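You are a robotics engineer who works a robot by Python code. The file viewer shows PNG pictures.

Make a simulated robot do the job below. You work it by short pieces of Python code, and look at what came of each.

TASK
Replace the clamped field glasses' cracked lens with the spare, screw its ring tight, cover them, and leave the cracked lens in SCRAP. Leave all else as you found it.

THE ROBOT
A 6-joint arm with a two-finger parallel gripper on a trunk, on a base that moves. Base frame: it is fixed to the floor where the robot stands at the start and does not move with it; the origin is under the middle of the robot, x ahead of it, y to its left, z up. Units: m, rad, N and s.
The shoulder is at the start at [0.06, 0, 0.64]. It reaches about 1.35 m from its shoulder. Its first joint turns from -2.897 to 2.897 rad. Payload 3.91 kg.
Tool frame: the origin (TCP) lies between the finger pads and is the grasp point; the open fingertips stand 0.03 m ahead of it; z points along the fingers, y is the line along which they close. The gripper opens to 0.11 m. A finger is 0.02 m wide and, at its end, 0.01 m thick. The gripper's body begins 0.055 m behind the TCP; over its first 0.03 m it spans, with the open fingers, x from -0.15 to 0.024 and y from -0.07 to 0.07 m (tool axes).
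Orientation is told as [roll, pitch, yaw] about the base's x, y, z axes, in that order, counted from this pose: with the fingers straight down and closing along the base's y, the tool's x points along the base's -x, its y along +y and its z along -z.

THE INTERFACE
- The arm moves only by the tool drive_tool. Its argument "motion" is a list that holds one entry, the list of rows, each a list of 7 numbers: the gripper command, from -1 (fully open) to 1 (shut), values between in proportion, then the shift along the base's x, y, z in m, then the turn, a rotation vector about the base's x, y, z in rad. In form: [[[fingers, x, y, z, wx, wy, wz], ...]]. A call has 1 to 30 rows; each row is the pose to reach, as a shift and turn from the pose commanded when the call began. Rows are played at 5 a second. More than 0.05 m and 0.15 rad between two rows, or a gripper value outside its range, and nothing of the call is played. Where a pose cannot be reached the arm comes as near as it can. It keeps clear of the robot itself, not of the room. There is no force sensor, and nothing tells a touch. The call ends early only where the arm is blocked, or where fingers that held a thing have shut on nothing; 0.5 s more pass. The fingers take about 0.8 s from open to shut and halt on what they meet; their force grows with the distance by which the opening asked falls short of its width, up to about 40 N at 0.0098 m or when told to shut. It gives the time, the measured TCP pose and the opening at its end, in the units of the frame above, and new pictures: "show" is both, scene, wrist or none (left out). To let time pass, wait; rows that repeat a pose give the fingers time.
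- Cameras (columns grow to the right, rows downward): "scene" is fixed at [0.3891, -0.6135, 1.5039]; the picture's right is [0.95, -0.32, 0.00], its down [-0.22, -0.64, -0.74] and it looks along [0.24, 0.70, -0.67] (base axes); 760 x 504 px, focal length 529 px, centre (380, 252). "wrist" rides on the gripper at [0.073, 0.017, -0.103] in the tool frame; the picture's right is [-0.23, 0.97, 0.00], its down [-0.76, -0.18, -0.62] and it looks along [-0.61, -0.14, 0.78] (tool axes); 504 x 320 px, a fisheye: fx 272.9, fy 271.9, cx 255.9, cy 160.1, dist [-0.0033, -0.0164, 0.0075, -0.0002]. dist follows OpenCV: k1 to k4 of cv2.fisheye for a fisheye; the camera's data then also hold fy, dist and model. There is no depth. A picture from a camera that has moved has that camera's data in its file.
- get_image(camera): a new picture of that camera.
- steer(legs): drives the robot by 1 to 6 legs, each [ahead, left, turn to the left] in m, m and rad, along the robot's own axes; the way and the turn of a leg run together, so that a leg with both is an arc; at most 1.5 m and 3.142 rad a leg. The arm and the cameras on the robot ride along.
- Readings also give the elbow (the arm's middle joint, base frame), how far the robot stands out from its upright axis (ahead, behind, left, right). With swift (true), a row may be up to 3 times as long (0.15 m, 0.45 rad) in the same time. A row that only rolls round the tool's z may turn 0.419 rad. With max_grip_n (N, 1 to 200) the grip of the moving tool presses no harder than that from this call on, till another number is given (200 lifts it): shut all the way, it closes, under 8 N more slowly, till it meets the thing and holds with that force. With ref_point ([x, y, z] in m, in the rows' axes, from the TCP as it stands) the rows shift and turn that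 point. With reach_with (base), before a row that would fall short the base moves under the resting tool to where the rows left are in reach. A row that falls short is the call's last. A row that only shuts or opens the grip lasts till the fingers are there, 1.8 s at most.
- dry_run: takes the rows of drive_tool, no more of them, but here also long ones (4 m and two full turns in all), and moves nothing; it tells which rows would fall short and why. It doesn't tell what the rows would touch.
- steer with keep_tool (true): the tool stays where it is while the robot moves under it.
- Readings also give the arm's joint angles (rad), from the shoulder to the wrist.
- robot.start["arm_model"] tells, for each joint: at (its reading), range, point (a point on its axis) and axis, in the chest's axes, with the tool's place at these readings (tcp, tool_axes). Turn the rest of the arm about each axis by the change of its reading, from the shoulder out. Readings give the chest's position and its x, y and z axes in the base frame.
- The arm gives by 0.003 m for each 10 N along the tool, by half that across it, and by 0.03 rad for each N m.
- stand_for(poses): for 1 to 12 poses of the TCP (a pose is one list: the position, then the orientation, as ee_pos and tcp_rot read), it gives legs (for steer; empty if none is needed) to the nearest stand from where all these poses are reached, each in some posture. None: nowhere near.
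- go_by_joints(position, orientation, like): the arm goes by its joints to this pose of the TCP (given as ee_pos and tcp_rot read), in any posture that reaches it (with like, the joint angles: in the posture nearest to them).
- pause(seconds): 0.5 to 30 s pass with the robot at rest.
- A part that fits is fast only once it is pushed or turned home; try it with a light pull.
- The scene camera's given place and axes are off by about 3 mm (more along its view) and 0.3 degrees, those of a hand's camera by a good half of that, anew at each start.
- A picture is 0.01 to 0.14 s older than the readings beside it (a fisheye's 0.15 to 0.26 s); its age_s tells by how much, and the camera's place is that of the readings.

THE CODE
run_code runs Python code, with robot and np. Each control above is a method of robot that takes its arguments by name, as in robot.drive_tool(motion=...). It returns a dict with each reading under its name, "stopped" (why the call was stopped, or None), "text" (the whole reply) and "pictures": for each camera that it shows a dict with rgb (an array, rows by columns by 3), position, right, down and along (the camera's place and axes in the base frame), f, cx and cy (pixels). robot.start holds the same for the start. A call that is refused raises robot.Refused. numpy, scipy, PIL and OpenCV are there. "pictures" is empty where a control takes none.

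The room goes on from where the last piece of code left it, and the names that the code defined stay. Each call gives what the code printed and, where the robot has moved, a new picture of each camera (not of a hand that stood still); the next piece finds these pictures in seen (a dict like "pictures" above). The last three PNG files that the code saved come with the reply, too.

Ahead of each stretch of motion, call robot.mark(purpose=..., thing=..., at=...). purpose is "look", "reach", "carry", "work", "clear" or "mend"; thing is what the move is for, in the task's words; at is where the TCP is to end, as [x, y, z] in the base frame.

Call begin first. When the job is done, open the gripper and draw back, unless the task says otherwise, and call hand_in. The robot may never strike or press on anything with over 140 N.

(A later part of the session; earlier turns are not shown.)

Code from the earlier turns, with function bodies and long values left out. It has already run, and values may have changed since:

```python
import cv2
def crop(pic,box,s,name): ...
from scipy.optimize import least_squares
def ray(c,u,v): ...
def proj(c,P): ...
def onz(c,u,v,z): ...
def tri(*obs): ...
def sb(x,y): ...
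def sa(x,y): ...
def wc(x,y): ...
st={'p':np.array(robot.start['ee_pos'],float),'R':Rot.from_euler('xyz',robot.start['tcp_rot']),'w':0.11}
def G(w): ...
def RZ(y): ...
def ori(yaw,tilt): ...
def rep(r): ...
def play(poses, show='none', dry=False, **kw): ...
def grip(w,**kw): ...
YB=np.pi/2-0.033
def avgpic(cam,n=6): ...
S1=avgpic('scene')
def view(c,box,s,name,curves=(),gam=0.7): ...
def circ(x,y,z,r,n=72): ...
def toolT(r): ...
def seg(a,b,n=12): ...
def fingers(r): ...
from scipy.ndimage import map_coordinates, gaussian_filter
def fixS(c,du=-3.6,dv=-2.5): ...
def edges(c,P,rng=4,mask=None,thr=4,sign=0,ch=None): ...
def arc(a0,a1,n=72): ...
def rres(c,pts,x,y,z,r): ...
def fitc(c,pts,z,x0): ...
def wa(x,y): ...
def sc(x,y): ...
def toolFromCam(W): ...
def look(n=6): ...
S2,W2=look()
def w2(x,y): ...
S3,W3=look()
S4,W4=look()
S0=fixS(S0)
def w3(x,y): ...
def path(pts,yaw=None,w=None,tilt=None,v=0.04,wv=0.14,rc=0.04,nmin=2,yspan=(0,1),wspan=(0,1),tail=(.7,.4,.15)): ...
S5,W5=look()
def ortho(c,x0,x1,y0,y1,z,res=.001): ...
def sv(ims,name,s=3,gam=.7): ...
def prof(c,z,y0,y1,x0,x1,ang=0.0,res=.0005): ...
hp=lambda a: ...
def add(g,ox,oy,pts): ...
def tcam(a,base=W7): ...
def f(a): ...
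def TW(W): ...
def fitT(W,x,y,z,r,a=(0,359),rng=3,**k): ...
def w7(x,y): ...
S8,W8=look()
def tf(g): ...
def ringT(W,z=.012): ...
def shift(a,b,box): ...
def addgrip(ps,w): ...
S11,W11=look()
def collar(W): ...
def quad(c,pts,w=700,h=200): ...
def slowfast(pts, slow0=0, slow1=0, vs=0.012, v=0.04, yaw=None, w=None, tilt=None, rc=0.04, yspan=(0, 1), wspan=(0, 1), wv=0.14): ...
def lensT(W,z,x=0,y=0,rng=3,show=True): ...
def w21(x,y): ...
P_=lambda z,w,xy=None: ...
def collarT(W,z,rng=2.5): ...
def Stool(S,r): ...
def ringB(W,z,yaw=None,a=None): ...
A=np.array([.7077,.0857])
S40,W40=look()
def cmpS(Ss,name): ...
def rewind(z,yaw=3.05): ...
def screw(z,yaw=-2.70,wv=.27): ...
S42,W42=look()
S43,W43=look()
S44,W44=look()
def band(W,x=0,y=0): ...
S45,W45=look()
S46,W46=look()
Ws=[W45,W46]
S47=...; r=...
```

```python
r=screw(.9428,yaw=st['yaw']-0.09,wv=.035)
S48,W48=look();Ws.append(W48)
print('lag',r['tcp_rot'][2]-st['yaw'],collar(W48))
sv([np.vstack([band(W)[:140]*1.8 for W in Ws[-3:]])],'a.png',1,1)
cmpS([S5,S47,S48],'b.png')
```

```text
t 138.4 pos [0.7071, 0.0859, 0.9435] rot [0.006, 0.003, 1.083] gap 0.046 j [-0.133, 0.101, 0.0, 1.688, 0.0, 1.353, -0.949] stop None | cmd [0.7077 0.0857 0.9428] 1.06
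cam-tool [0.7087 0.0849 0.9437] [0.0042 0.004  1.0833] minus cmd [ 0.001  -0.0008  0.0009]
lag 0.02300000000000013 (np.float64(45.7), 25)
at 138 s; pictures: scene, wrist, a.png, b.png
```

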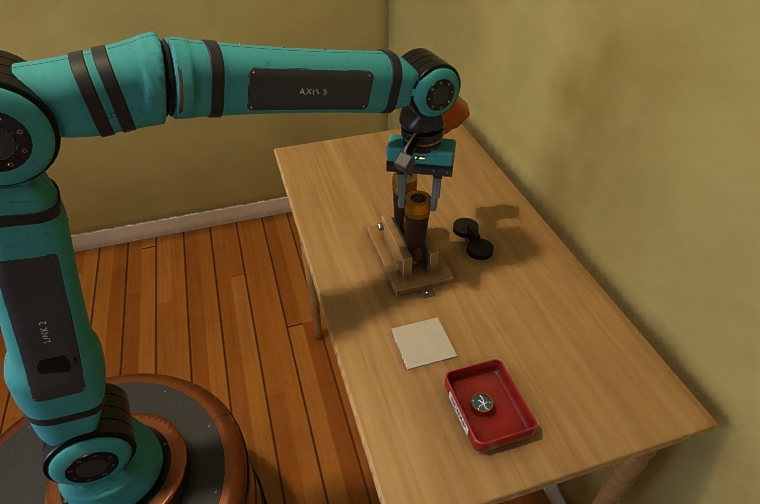

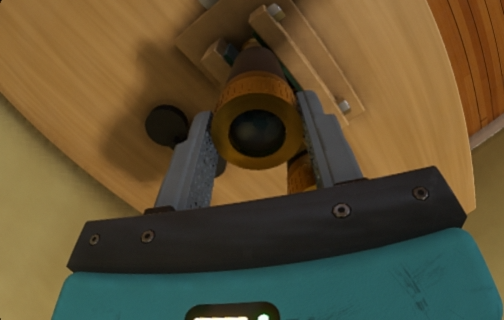

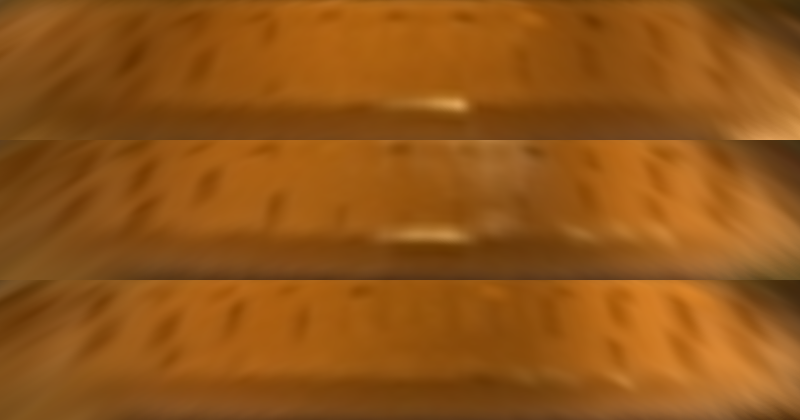

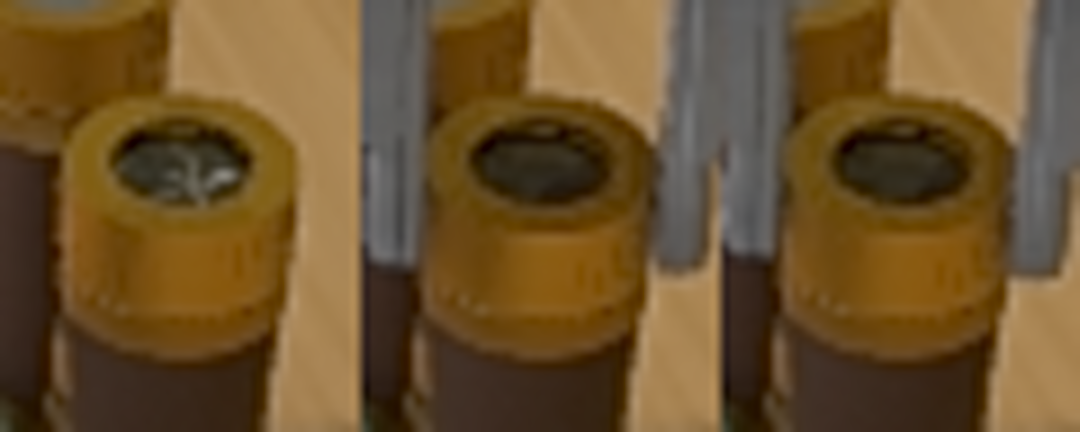

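```python
robot.mark(purpose='clear',thing="lens ring",at=st['p'].tolist())
r=grip(0.060)
S49,W49=look()
CP2=np.array([.855,.1238,.8035])
robot.mark(purpose='reach',thing="field glasses' cover",at=CP2.tolist())
ps=slowfast([(*A,1.005),(CP2[0],CP2[1],1.0),(CP2[0],CP2[1],.832)],slow0=.02,slow1=.01,w=.045,wspan=(.25,.8),yaw=YB,yspan=(.12,.7),rc=[.025,.07])
r=play(ps)
S50,W50=look()
view(W50,(130,0,390,230),4,'a.png',fingers(r),.6)
view(S50,(385,160,445,230),13,'b.png',[],.6)
view(S50,(440,170,540,280),8,'c.png',[],.6)
```

```text
t 139.0 pos [0.708, 0.0855, 0.9433] rot [0.002, -0.001, 1.059] gap 0.0604 j [-0.131, 0.101, 0.0, 1.688, 0.002, 1.349, -0.93] stop None | cmd [0.7077 0.0857 0.9428] 1.06
cam-tool [0.709  0.0867 0.944 ] [ 3.2000e-03 -3.0000e-04  1.0622e+00] minus cmd [0.0013 0.001  0.0012]
t 142.3 pos [0.8548, 0.1254, 0.8334] rot [0.001, -0.007, 1.537] gap 0.0449 j [-0.154, 0.386, 0.0, 1.506, 0.007, 1.243, -1.384] stop None | cmd [0.855  0.1238 0.832 ] 1.538
cam-tool [0.8562 0.125  0.833 ] [-5.0000e-04 -7.7000e-03  1.5368e+00] minus cmd [0.0012 0.0012 0.001 ]
at 142 s; pictures: scene, wrist, a.png, b.png, c.png
```

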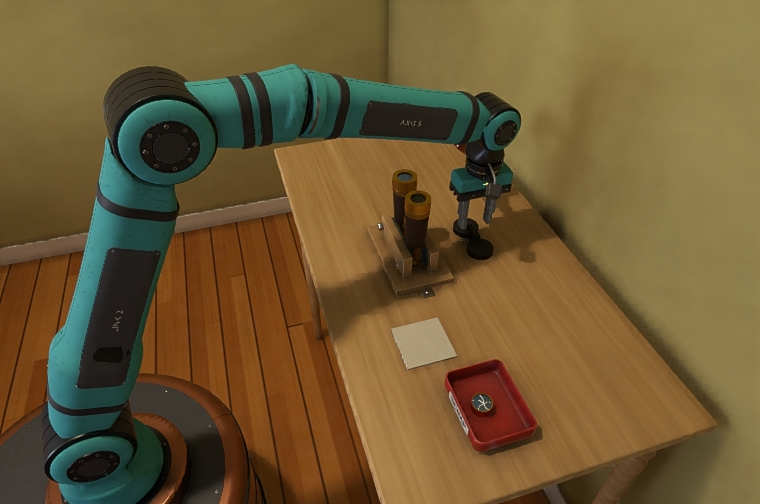

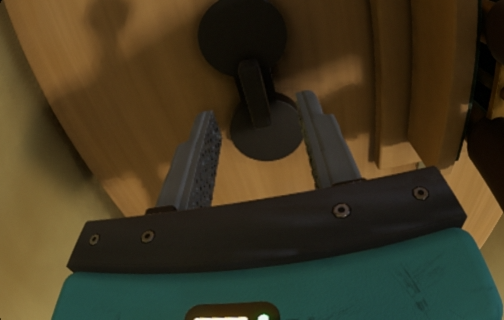

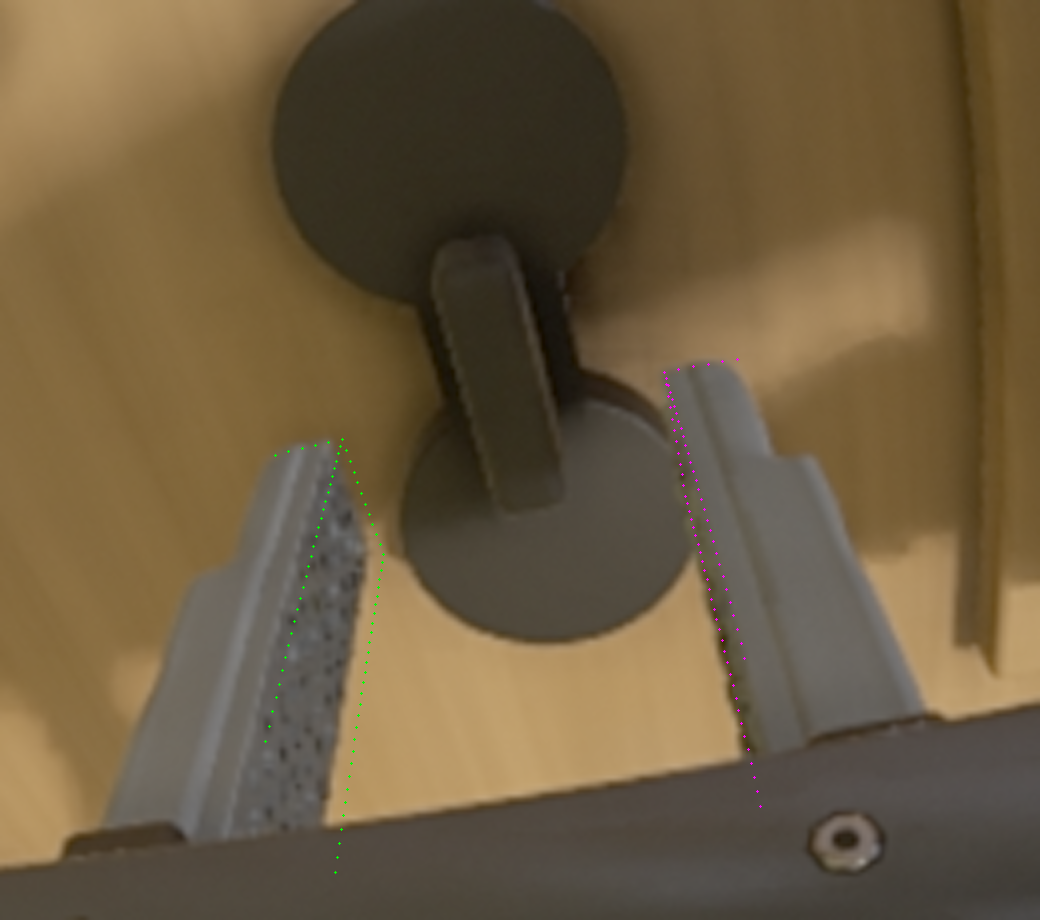

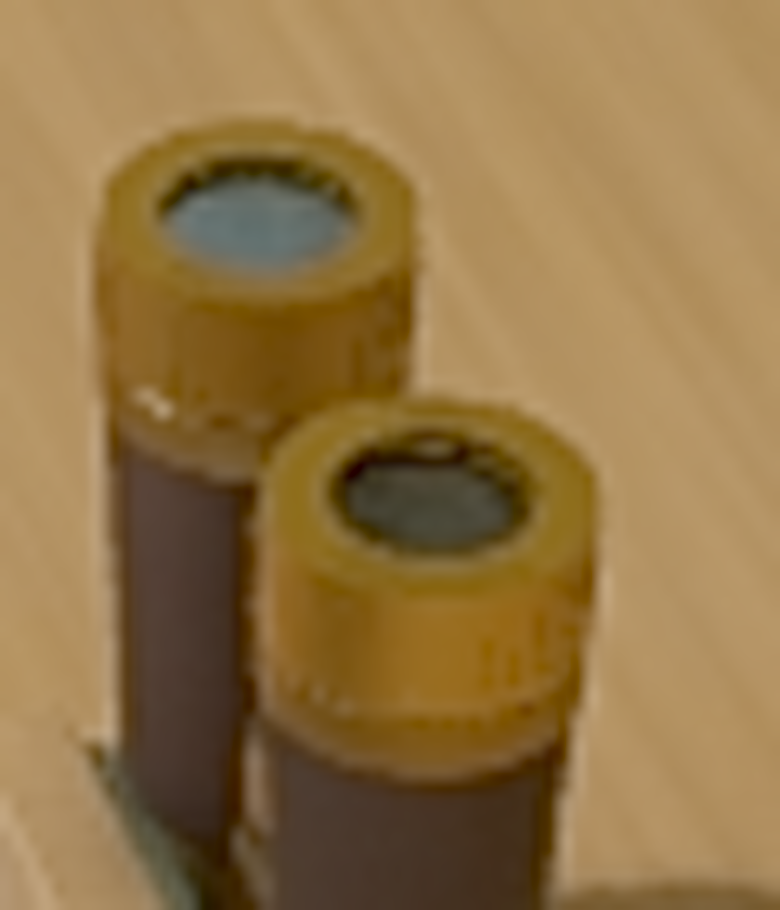

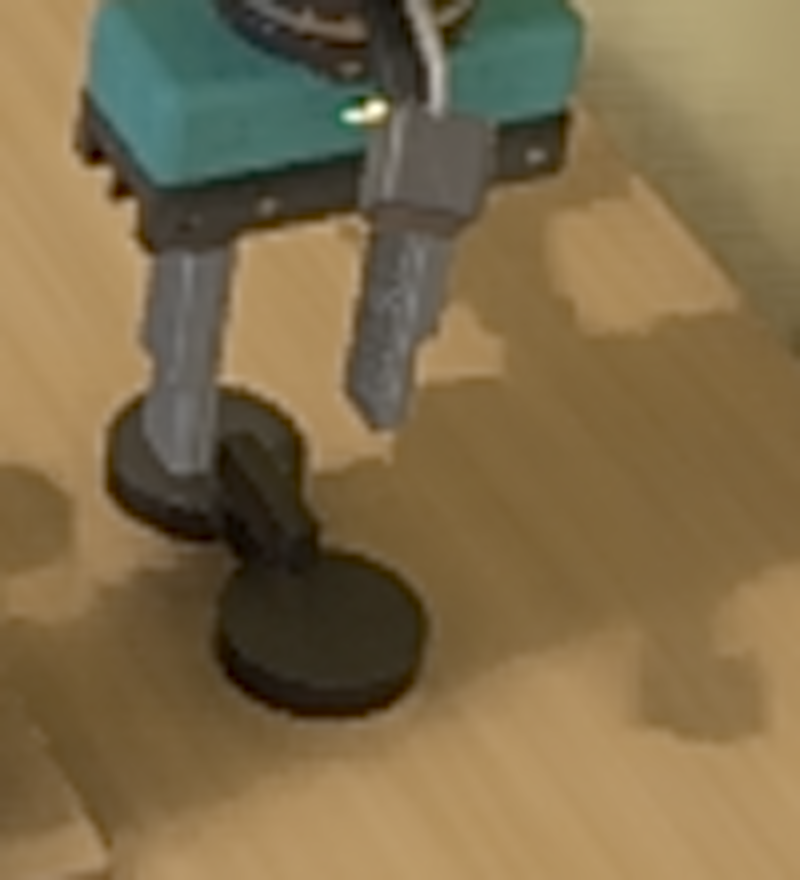

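```python
CP2=np.array([.8546,.1228,.8025])
r=play(addgrip(slowfast([CP2],slow1=.03,w=.032,yaw=YB+.003),0.0),max_grip_n=40)
S51,W51=look()
def capT(W,z=.033):
    c=TW(W);e=edges(c,circ(.036,0,z,.027),4,arc(45,150)|arc(215,310),sign=1)
    return [(round(zz,4),fitc(c,e,zz,[.036,0,.027])[0]) for zz in (z-.001,z,z+.001)]
for W in (W3,W4,W5,W51): print(capT(W))
view(W51,(130,0,390,230),4,'a.png',[],.6)
```

```text
t 144.0 pos [0.8559, 0.1233, 0.804] rot [0.003, -0.005, 1.545] gap 0.0108 j [-0.152, 0.4, 0.0, 1.543, 0.007, 1.196, -1.395] stop None | cmd [0.8546 0.1228 0.8025] 1.541
cam-tool [0.8555 0.1236 0.8057] [ 0.0033 -0.0064  1.5468] minus cmd [0.0009 0.0008 0.0032]
[(0.032, array([ 0.03677, -0.00016,  0.0268 ])), (0.033, array([ 0.03651, -0.00028,  0.027  ])), (0.034, array([ 0.03624, -0.0004 ,  0.0272 ]))]
[(0.032, array([0.03678, 0.00013, 0.02687])), (0.033, array([3.652e-02, 1.000e-05, 2.707e-02])), (0.034, array([ 0.03625, -0.00011,  0.02727]))]
[(0.032, array([0.03677, 0.00011, 0.02686])), (0.033, array([ 3.650e-02, -1.000e-05,  2.706e-02])), (0.034, array([ 0.03624, -0.00013,  0.02726]))]
[(0.032, array([3.606e-02, 6.000e-05, 2.706e-02])), (0.033, array([ 3.579e-02, -6.000e-05,  2.726e-02])), (0.034, array([ 0.03552, -0.00019,  0.02746]))]
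at 144 s; pictures: scene, wrist, a.png
```

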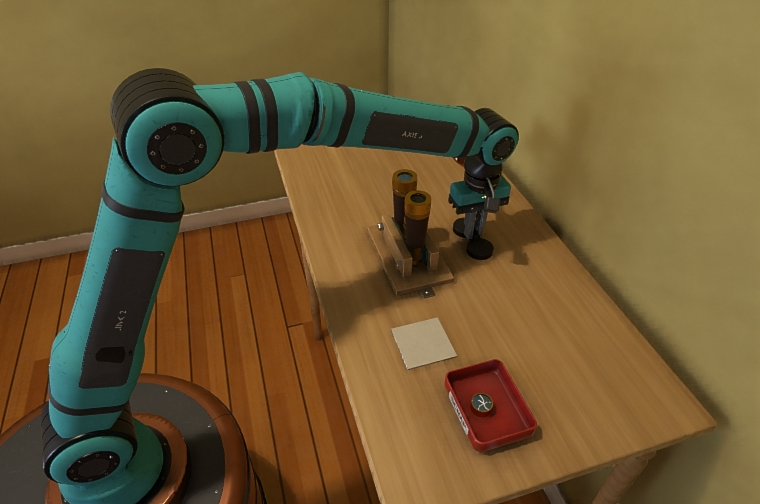

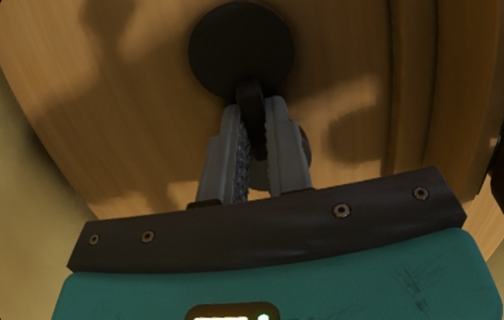

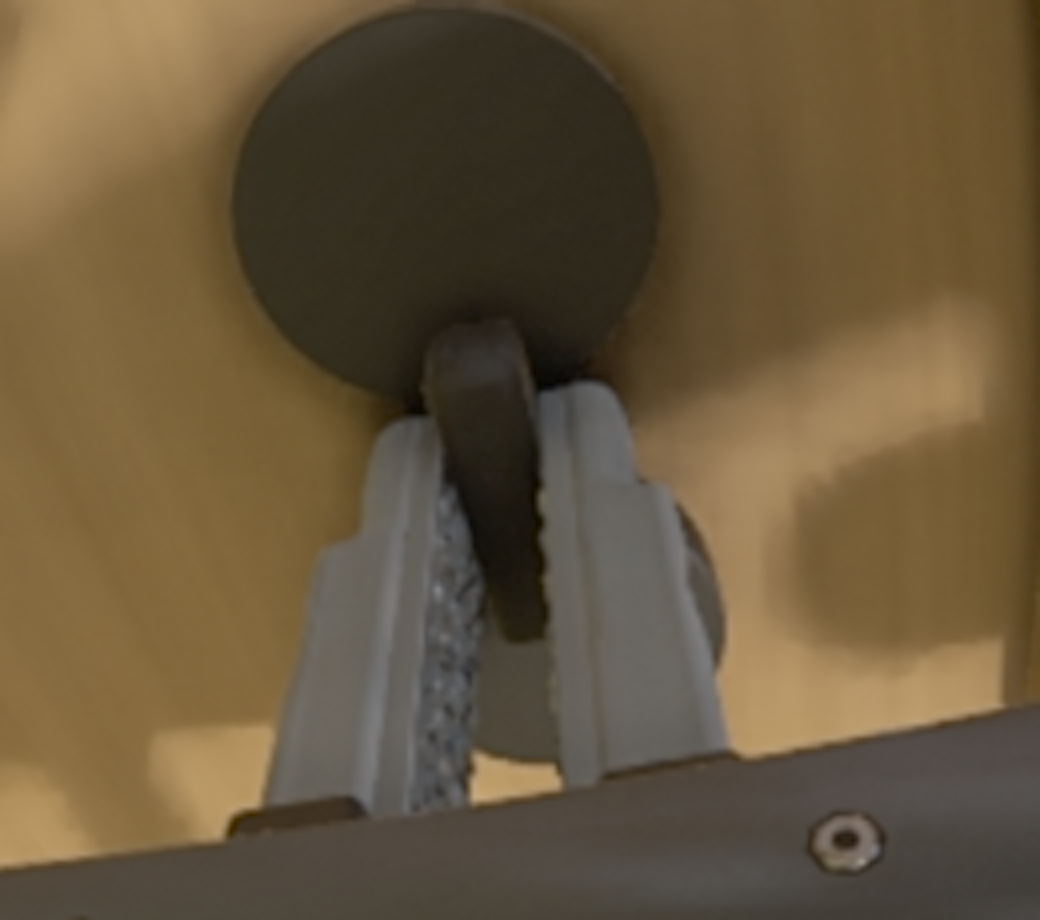

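```python
C0=np.array([.7088,.1220])
robot.mark(purpose='carry',thing="field glasses' cover",at=[*C0,.9665])
ps=slowfast([(*CP2[:2],1.025),(*C0,1.025),(*C0,.981)],slow0=.005,slow1=.02,vs=.008,yaw=YB+.002,rc=[.07,.025])
r=play(ps)
S52,W52=look()
print(capT(W52))
def feat(W,z):
    return ortho(W,.60,.80,.10,.26,z,.0005)
a=feat(W3,.80);b=feat(W52,.80)
sv([a,b],'a.png',2,.7)
view(S52,(370,135,455,230),10,'b.png',[],.6)
t3,_=toolFromCam(W3);t52,_=toolFromCam(W52)
print('scene px shift expected for pure z', proj(S52,[.708,.086,.934+.0155])-proj(S52,[.708,.086,.934]))
def shift2(a,b,box,s0):
    x0,y0,x1,y1=box
    A_=a['rgbf'].sum(2);B_=b['rgbf'].sum(2);Y,X=np.mgrid[y0:y1,x0:x1]
    oy,ox=max(y0-25,0),max(x0-25,0);sub=B_[oy:y1+25,ox:x1+25]
    o=least_squares(lambda s:(map_coordinates(sub,[Y-oy+s[1],X-ox+s[0]],order=3,mode='nearest')*s[2]+s[3]-A_[Y,X]).ravel(),[*s0,1,0],x_scale=[1,1,.1,10]);return o.x[:2].round(2)
print(shift2(S3,S52,(422,186,438,204),(.4,-7)))
bolt=np.array([.669,.1825,.799]);u3=proj(W3,bolt)[0];u52=proj(W52,bolt)[0]
print(u3,u52-u3,shift2(W3,W52,(298,83,314,103),u52-u3))
```

```text
t 147.6 pos [0.7096, 0.1215, 0.9818] rot [0.001, -0.005, 1.536] gap 0.0108 j [-0.185, 0.105, 0.0, 1.614, 0.003, 1.417, -1.353] stop None | cmd [0.7088 0.122  0.981 ] 1.54
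cam-tool [0.7096 0.1227 0.9821] [ 4.0000e-04 -1.9000e-03  1.5371e+00] minus cmd [0.0008 0.0007 0.0011]
[(0.032, array([ 3.612e-02, -3.000e-05,  2.704e-02])), (0.033, array([ 0.03585, -0.00015,  0.02724])), (0.034, array([ 0.03558, -0.00027,  0.02745]))]
scene px shift expected for pure z [[ 0.46271386 -7.03574768]]
[ 1.03 -6.63]
[304.85076979  92.94409605] [-0.85135308 -6.27171334] [-1.42 -5.35]
at 148 s; pictures: scene, wrist, a.png, b.png
```

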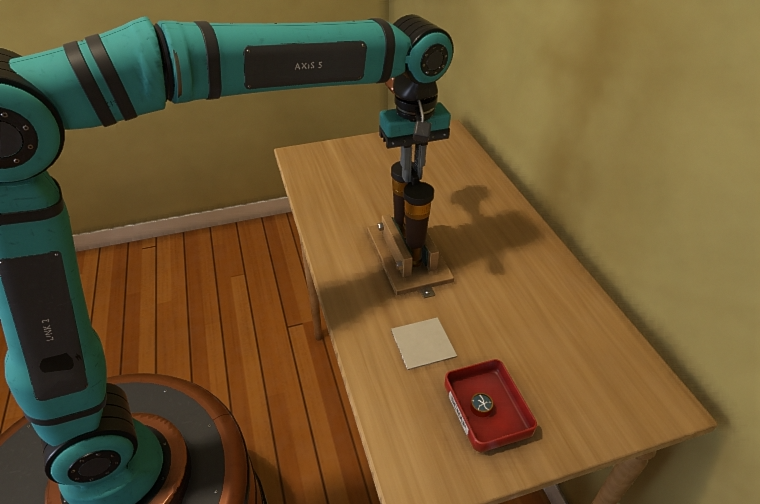

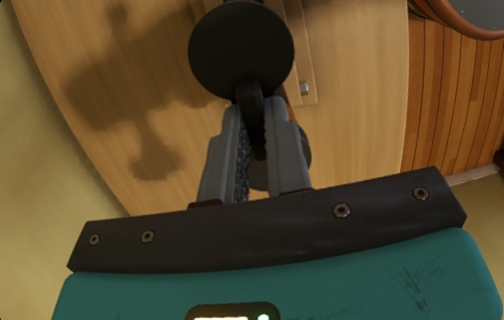

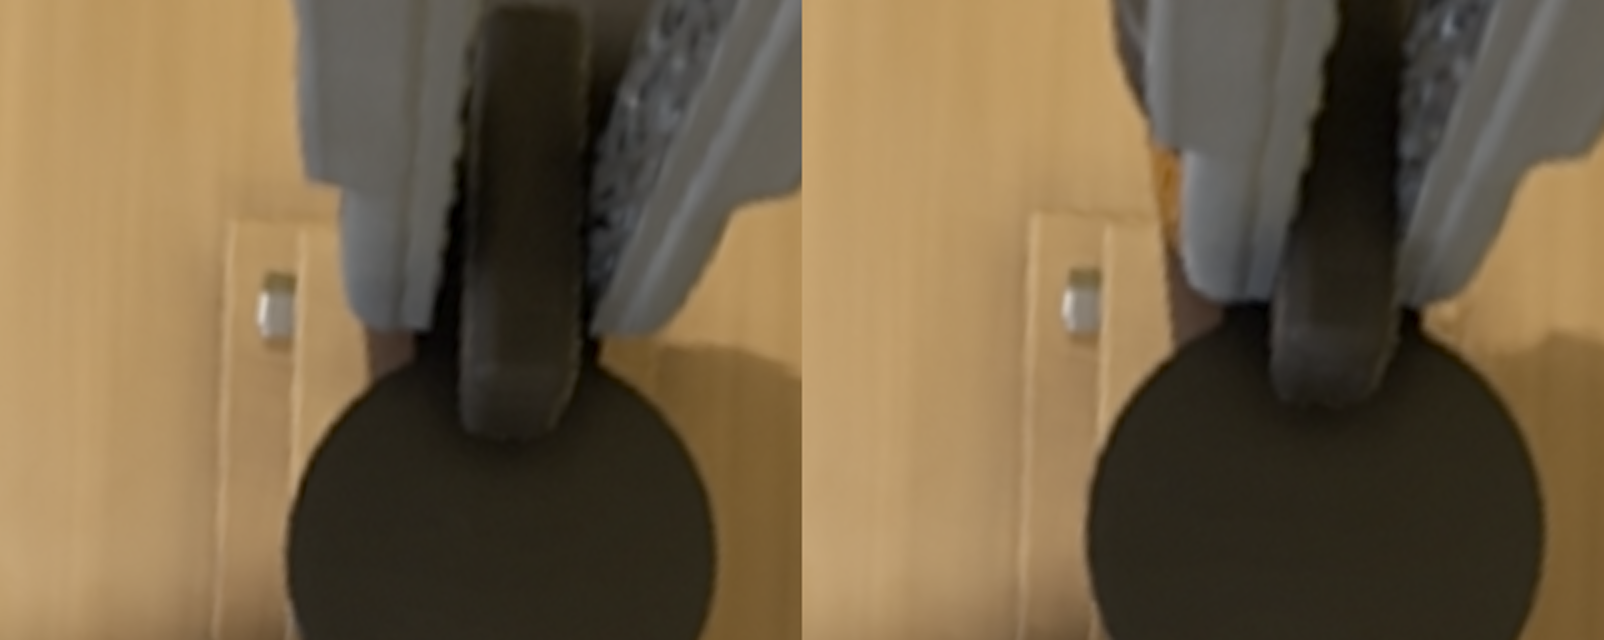

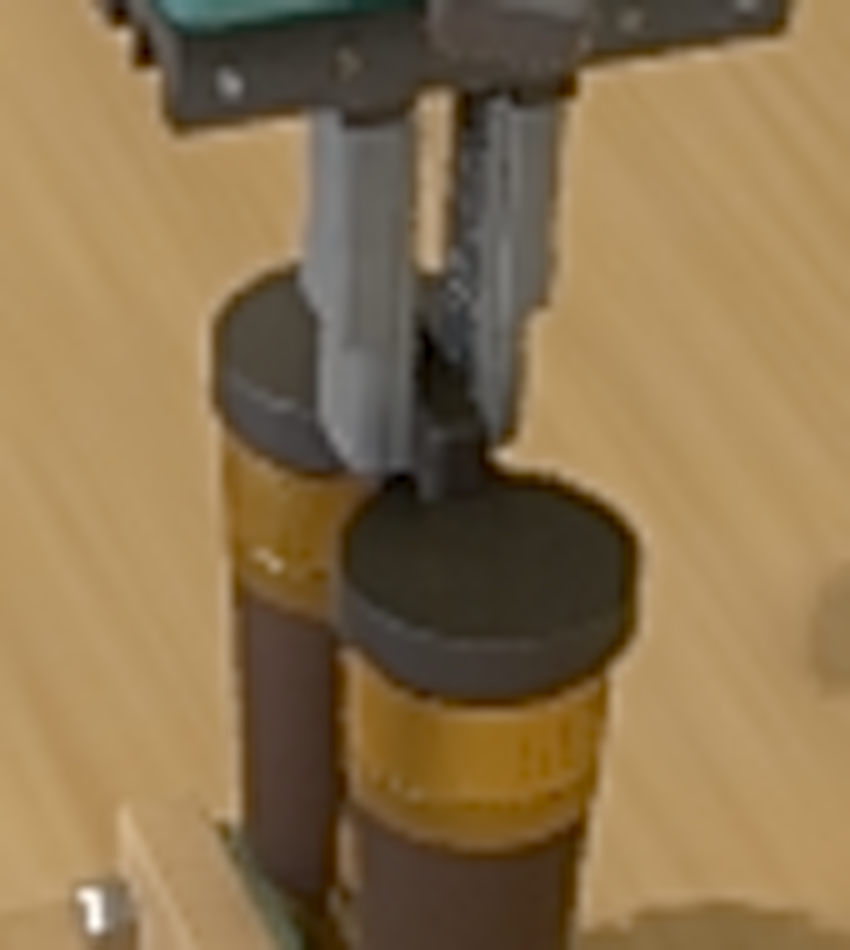

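```python
C0=np.array([.7081,.1223])
r=play(slowfast([(*C0,.978),(*C0,.9635)],slow1=.03,vs=.004,yaw=YB+.005,yspan=(0,.3),rc=.001))
S53,W53=look()
print(capT(W53),shift2(S3,S53,(422,186,438,204),(0,0)),shift2(S3,S53,(387,168,398,184),(0,0)))
view(S53,(370,135,455,230),10,'b.png',[],.6)
```

```text
t 149.0 pos [0.7084, 0.1221, 0.9664] rot [0.0, -0.004, 1.545] gap 0.0108 j [-0.185, 0.105, 0.0, 1.641, 0.005, 1.391, -1.361] stop None | cmd [0.7081 0.1223 0.9635] 1.543
cam-tool [0.7091 0.122  0.9668] [ 1.5000e-03 -3.7000e-03  1.5457e+00] minus cmd [ 0.001  -0.0003  0.0033]
[(0.032, array([ 3.610e-02, -3.000e-05,  2.704e-02])), (0.033, array([ 0.03583, -0.00016,  0.02724])), (0.034, array([ 0.03556, -0.00028,  0.02744]))] [0.1  0.13] [-0.08  0.17]
at 149 s; pictures: scene, wrist, b.png
```

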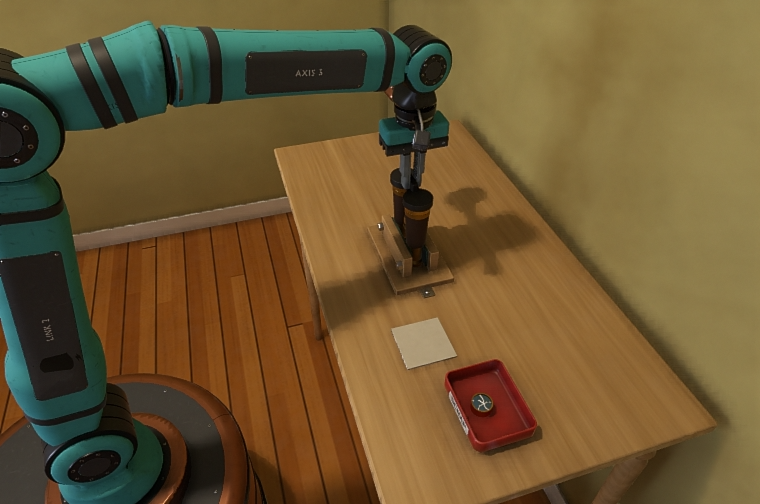

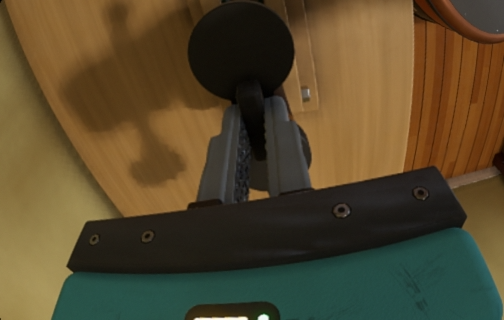

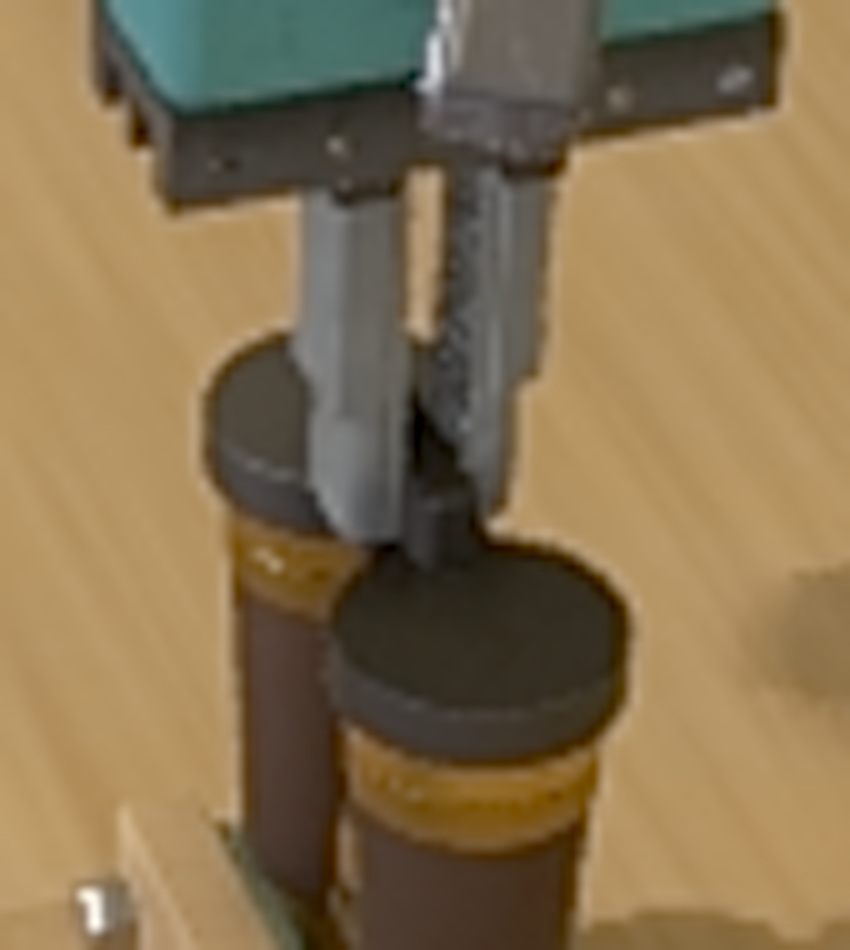

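```python
robot.mark(purpose='work',thing="field glasses' cover",at=[*C0,.9665])
r=play([P_(z,0.,C0) for z in (.961,.9585,.957)])
S54,W54=look()
print(capT(W54)[0],shift2(S3,S54,(422,186,438,204),(0,0)),shift2(S3,S54,(387,168,398,184),(0,0)))
r=play([P_(z,0.,C0) for z in (.962,.966,.968,.9688)])
S55,W55=look()
print(capT(W55)[0],shift2(S3,S55,(422,186,438,204),(0,0)),shift2(S3,S55,(387,168,398,184),(0,0)))
view(S55,(370,135,455,230),10,'b.png',[],.6)
```

```text
t 149.8 pos [0.7084, 0.1221, 0.9664] rot [0.0, -0.004, 1.545] gap 0.0108 j [-0.185, 0.106, 0.0, 1.641, 0.005, 1.389, -1.36] stop None | cmd [0.7081 0.1223 0.957 ] 1.543
cam-tool [0.7091 0.1221 0.9667] [ 9.0000e-04 -3.6000e-03  1.5455e+00] minus cmd [ 0.001  -0.0002  0.0097]
(0.032, array([ 3.610e-02, -4.000e-05,  2.704e-02])) [0.09 0.15] [-0.08  0.19]
t 150.8 pos [0.7078, 0.1227, 0.9693] rot [0.0, -0.003, 1.545] gap 0.0108 j [-0.187, 0.105, 0.0, 1.637, 0.003, 1.396, -1.36] stop None | cmd [0.7081 0.1223 0.9688] 1.543
cam-tool [0.7091 0.1227 0.9687] [ 1.5000e-03 -2.6000e-03  1.5461e+00] minus cmd [ 0.001   0.0004 -0.0001]
(0.032, array([ 3.611e-02, -3.000e-05,  2.704e-02])) [ 0.08 -1.09] [-0.17 -1.01]
at 151 s; pictures: scene, wrist, b.png
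```

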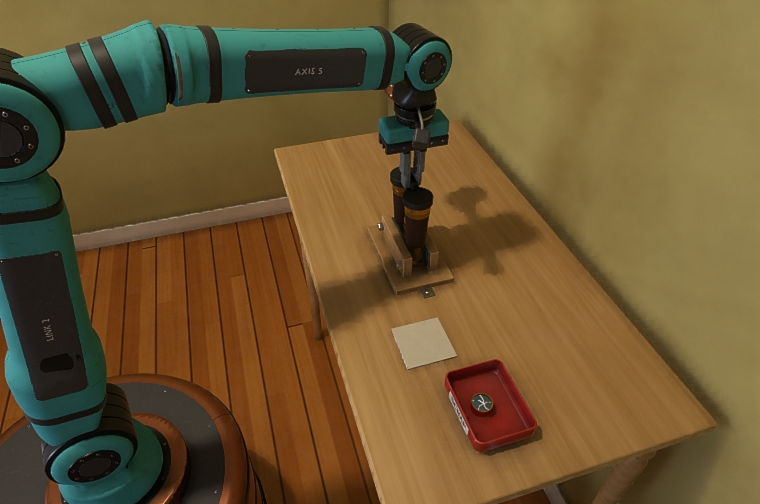

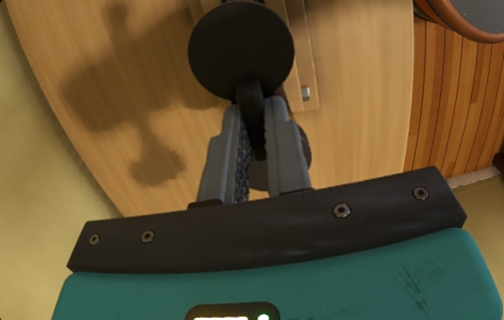

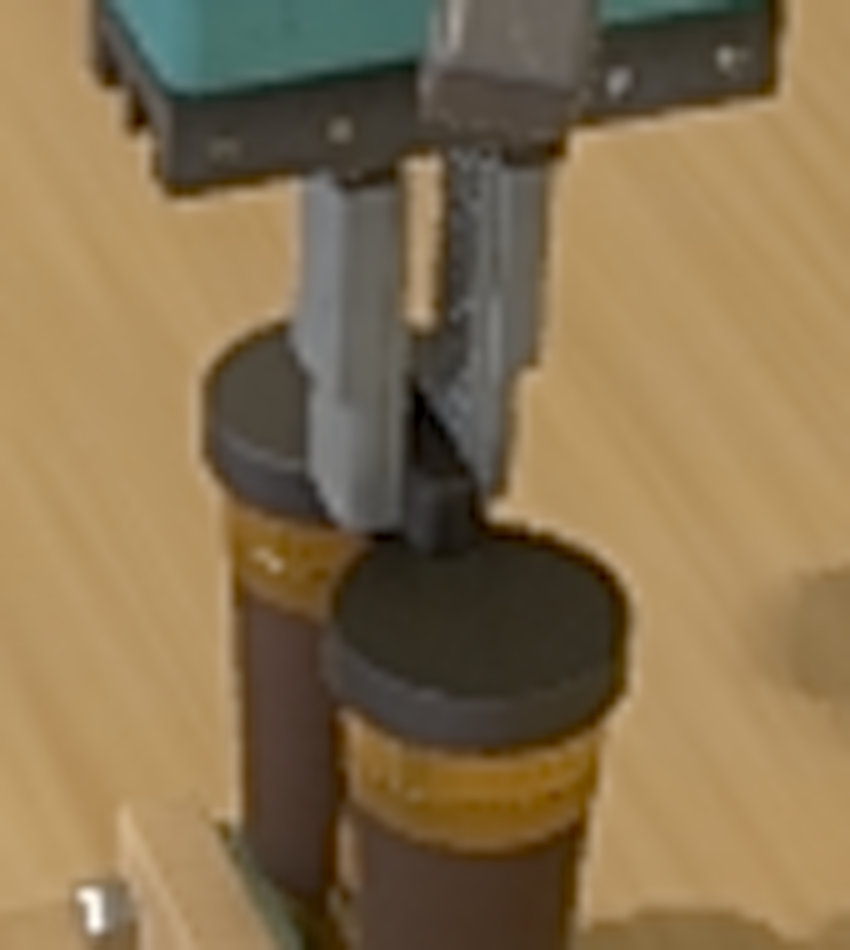

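```python
S0['rgbf']=S0['rgb'].astype(float)
for n,S in (('S0',S0),('S1',S1),('S2',S2),('S53',S53),('S54',S54)):
    print(n,shift2(S3,S,(426,188,438,204),(0,0)),shift2(S3,S,(387,168,396,184),(0,0)),shift2(S3,S,(406,206,430,213),(0,0)),'wrist joint',shift2(S3,S,(410,30,452,80),(0,0)) if n in('S2','S53','S54') else '')
def cmp2(Ss,name): sv([S['rgbf'][162:222,385:440].astype(np.float32) for S in Ss],name,8,.6)
cmp2([S1,S2,S3,S54],'a.png')
d=lambda a,b:np.clip(128+4*(a['rgbf'][162:222,385:440]*b['rgbf'][200:260,470:520].mean()/a['rgbf'][200:260,470:520].mean()-b['rgbf'][162:222,385:440]),0,255).astype(np.float32)
sv([d(S2,S3),d(S2,S54),d(S53,S54)],'b.png',9,1)
```

```text
S0 [ 0.34 -0.02] [ 0.25 -0.26] [-0.04 -0.01] wrist joint 
S1 [0.25 0.02] [ 0.24 -0.06] [ 0.04 -0.05] wrist joint 
S2 [0.24 0.02] [-0.26  0.22] [ 0.03 -0.05] wrist joint [ 0.06 -0.35]
S53 [0.1  0.12] [-0.07  0.17] [0.   0.15] wrist joint [-0.42  1.34]
S54 [0.09 0.11] [-0.07  0.16] [0.01 0.16] wrist joint [-0.52  1.35]
at 151 s; pictures: a.png, b.png
```

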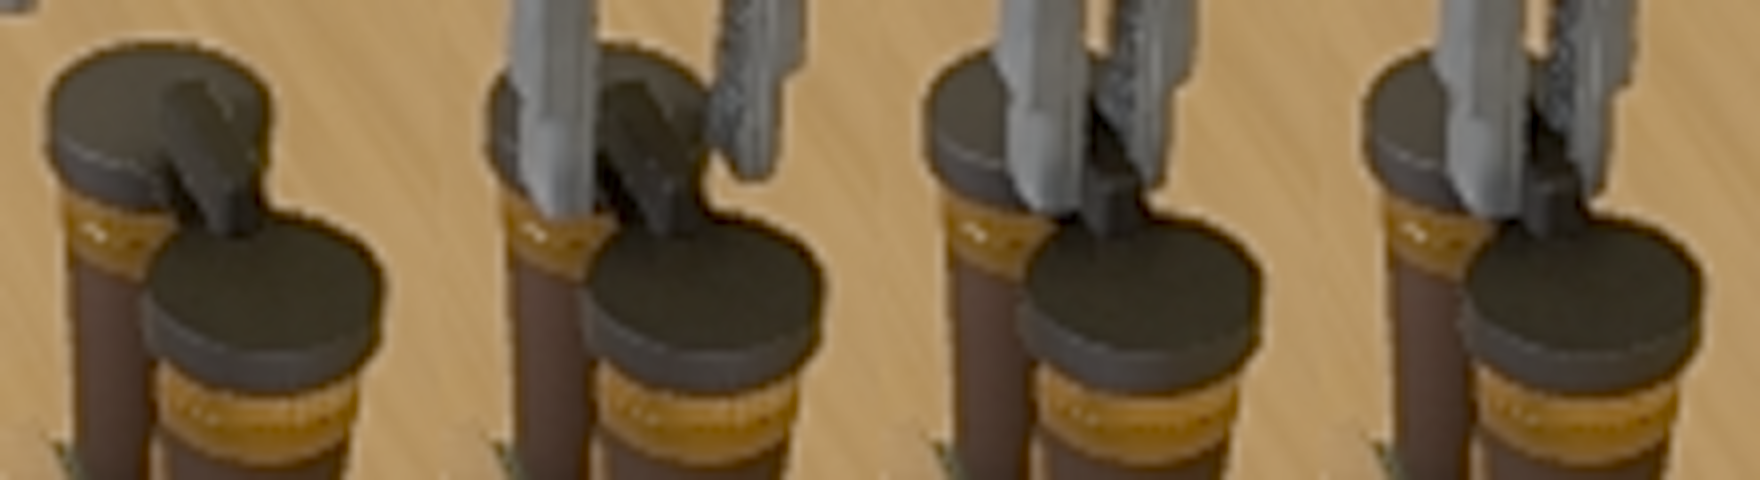

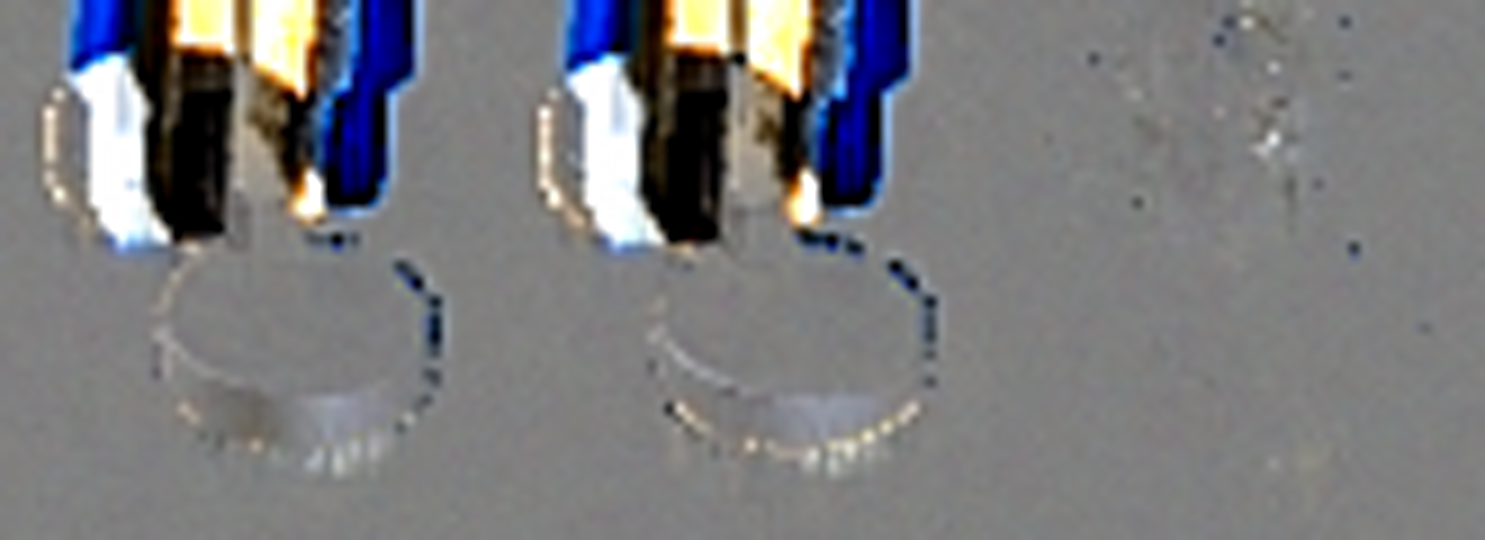

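```python
robot.mark(purpose='work',thing="field glasses' cover",at=[*C0,.9665])
r=play([P_(z,0.,C0) for z in (.974,.980,.984,.982,.978,.974,.970,.966,.962,.958,.955,.9535)])
S56,W56=look()
print(capT(W56)[0],shift2(S3,S56,(422,186,438,204),(0,0)),shift2(S3,S56,(387,168,398,184),(0,0)))
r=play([P_(z,0.,C0) for z in (.959,.964,.9662,.9670)])
S57,W57=look()
print(capT(W57)[0],shift2(S3,S57,(422,186,438,204),(0,0)),shift2(S3,S57,(387,168,398,184),(0,0)))
cmp2([S3,S56,S57],'a.png')
```

```text
t 153.4 pos [0.7067, 0.1221, 0.9664] rot [-0.002, -0.004, 1.543] gap 0.0108 j [-0.185, 0.108, 0.0, 1.641, 0.005, 1.389, -1.358] stop None | cmd [0.7081 0.1223 0.9535] 1.543
cam-tool [0.7082 0.123  0.9667] [ 3.0000e-04 -3.8000e-03  1.5437e+00] minus cmd [0.0001 0.0007 0.0132]
(0.032, array([ 3.610e-02, -3.000e-05,  2.703e-02])) [-0.14  0.13] [-0.21  0.12]
t 154.5 pos [0.7084, 0.1227, 0.9661] rot [0.001, -0.003, 1.545] gap 0.0108 j [-0.185, 0.106, 0.0, 1.639, 0.003, 1.393, -1.36] stop None | cmd [0.7081 0.1223 0.967 ] 1.543
cam-tool [0.7085 0.1221 0.9675] [ 8.0000e-04 -2.3000e-03  1.5463e+00] minus cmd [ 0.0004 -0.0002  0.0005]
(0.032, array([ 3.612e-02, -1.000e-05,  2.704e-02])) [0.54 0.17] [0.27 0.17]
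at 154 s; pictures: scene, wrist, a.png
```

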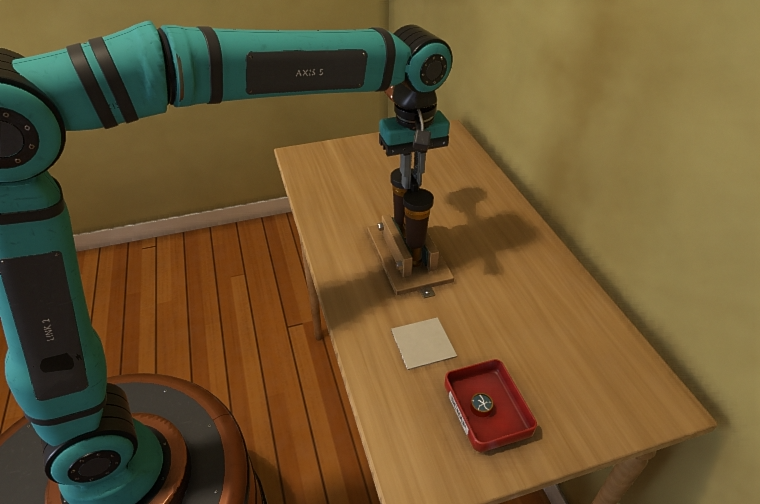

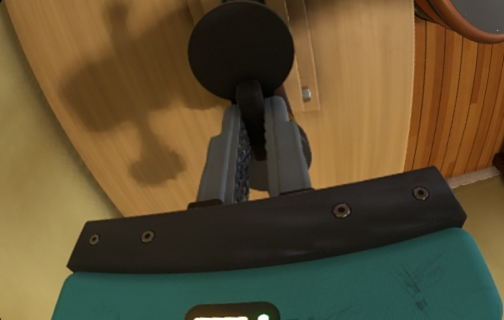

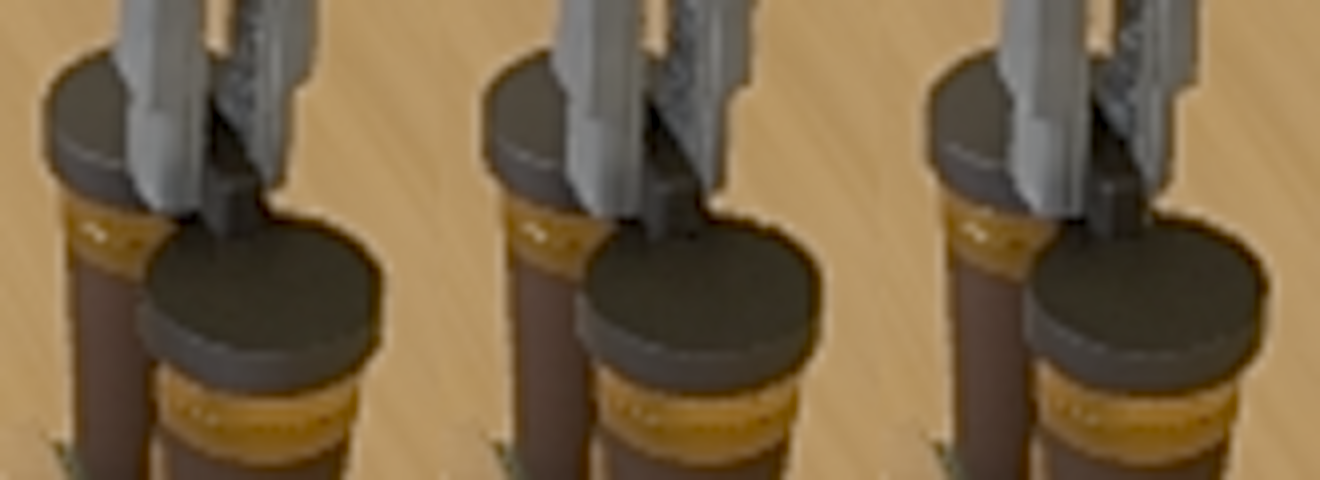

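```python
END=np.array([.62,.20,1.10])
robot.mark(purpose='clear',thing="field glasses' cover",at=END.tolist())
r=grip(0.045)
r=play(slowfast([(*C0,1.05),END],slow0=.015,w=.11,wspan=(.2,.9),rc=.04))
S58,W58=look()
print(shift2(S1,S58,(422,186,438,204),(0,0)),shift2(S1,S58,(387,165,402,184),(0,0)))
print('clamp',shift2(S1,S58,(392,275,440,300),(0,0)),'cloth',shift2(S1,S58,(400,350,460,372),(0,0)),'tray',shift2(S1,S58,(470,425,545,455),(0,0)))
cmp2([S1,S58],'a.png')
view(S58,(380,300,560,470),5,'b.png',[],.8)
```

```text
t 155.0 pos [0.7083, 0.1216, 0.9678] rot [0.001, -0.003, 1.545] gap 0.0446 j [-0.185, 0.106, 0.0, 1.639, 0.003, 1.395, -1.36] stop None | cmd [0.7081 0.1223 0.967 ] 1.543
t 157.8 pos [0.6209, 0.2011, 1.1009] rot [0.001, 0.0, 1.545] gap 0.11 j [-0.344, 0.0, 0.0, 1.517, 0.0, 1.621, -1.201] stop None | cmd [0.62 0.2  1.1 ] 1.543
cam-tool [0.6207 0.1997 1.1012] [1.0000e-03 1.2000e-03 1.5455e+00] minus cmd [ 0.0007 -0.0003  0.0012]
[0.33 0.34] [-0.06  0.35]
clamp [ 0.02 -0.05] cloth [ 0.01 -0.01] tray [ 0.   -0.01]
at 158 s; pictures: scene, wrist, a.png, b.png
```

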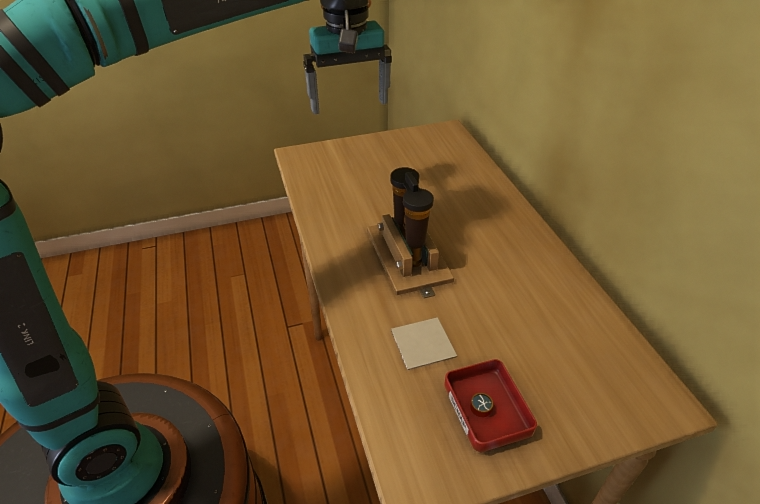

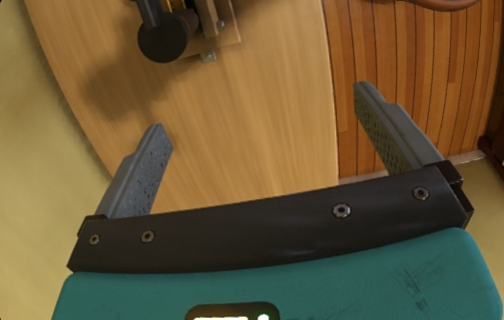

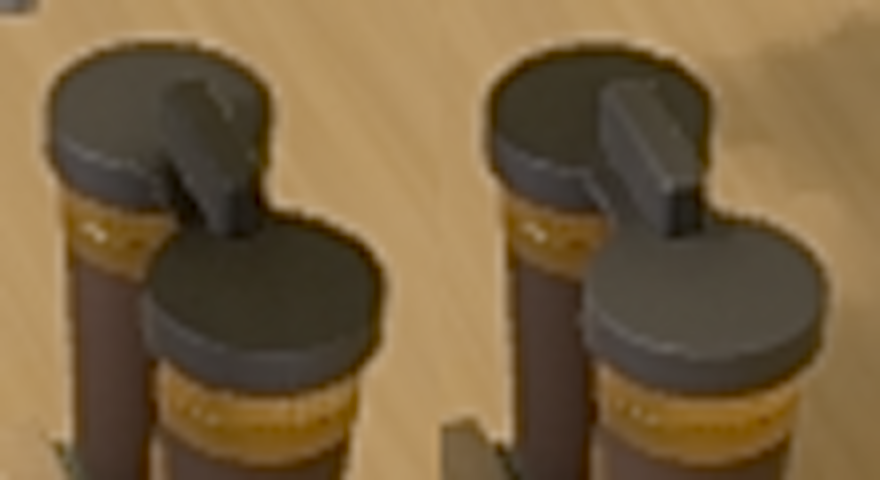

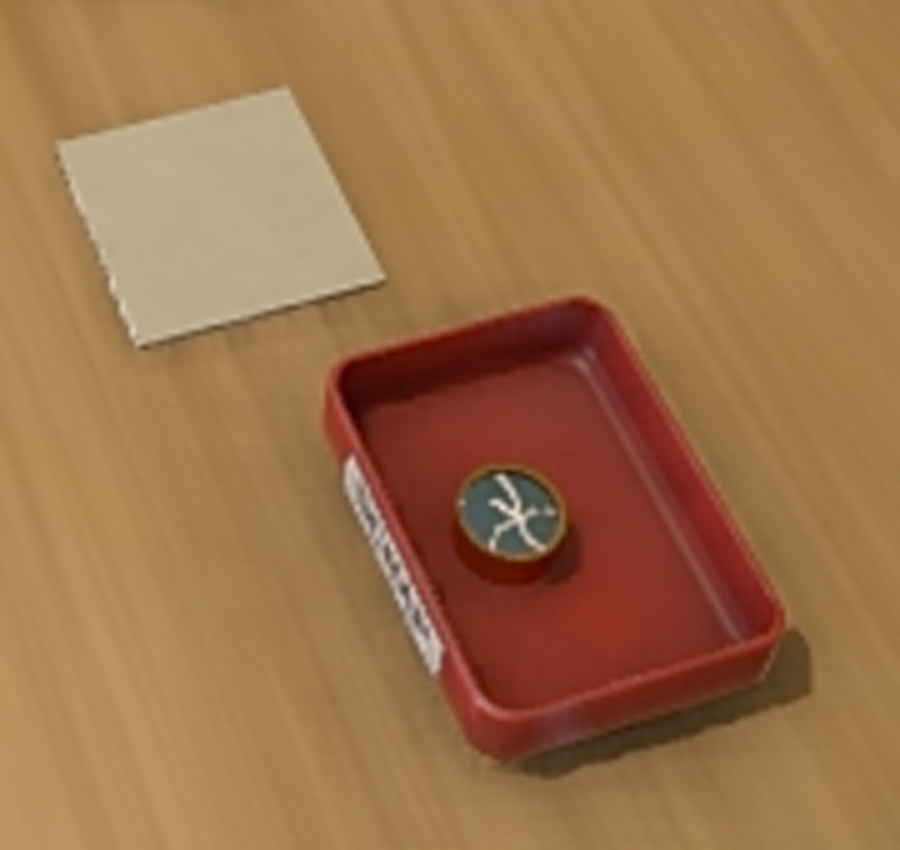

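Request:
hand_in()

```text
Handed in.
```

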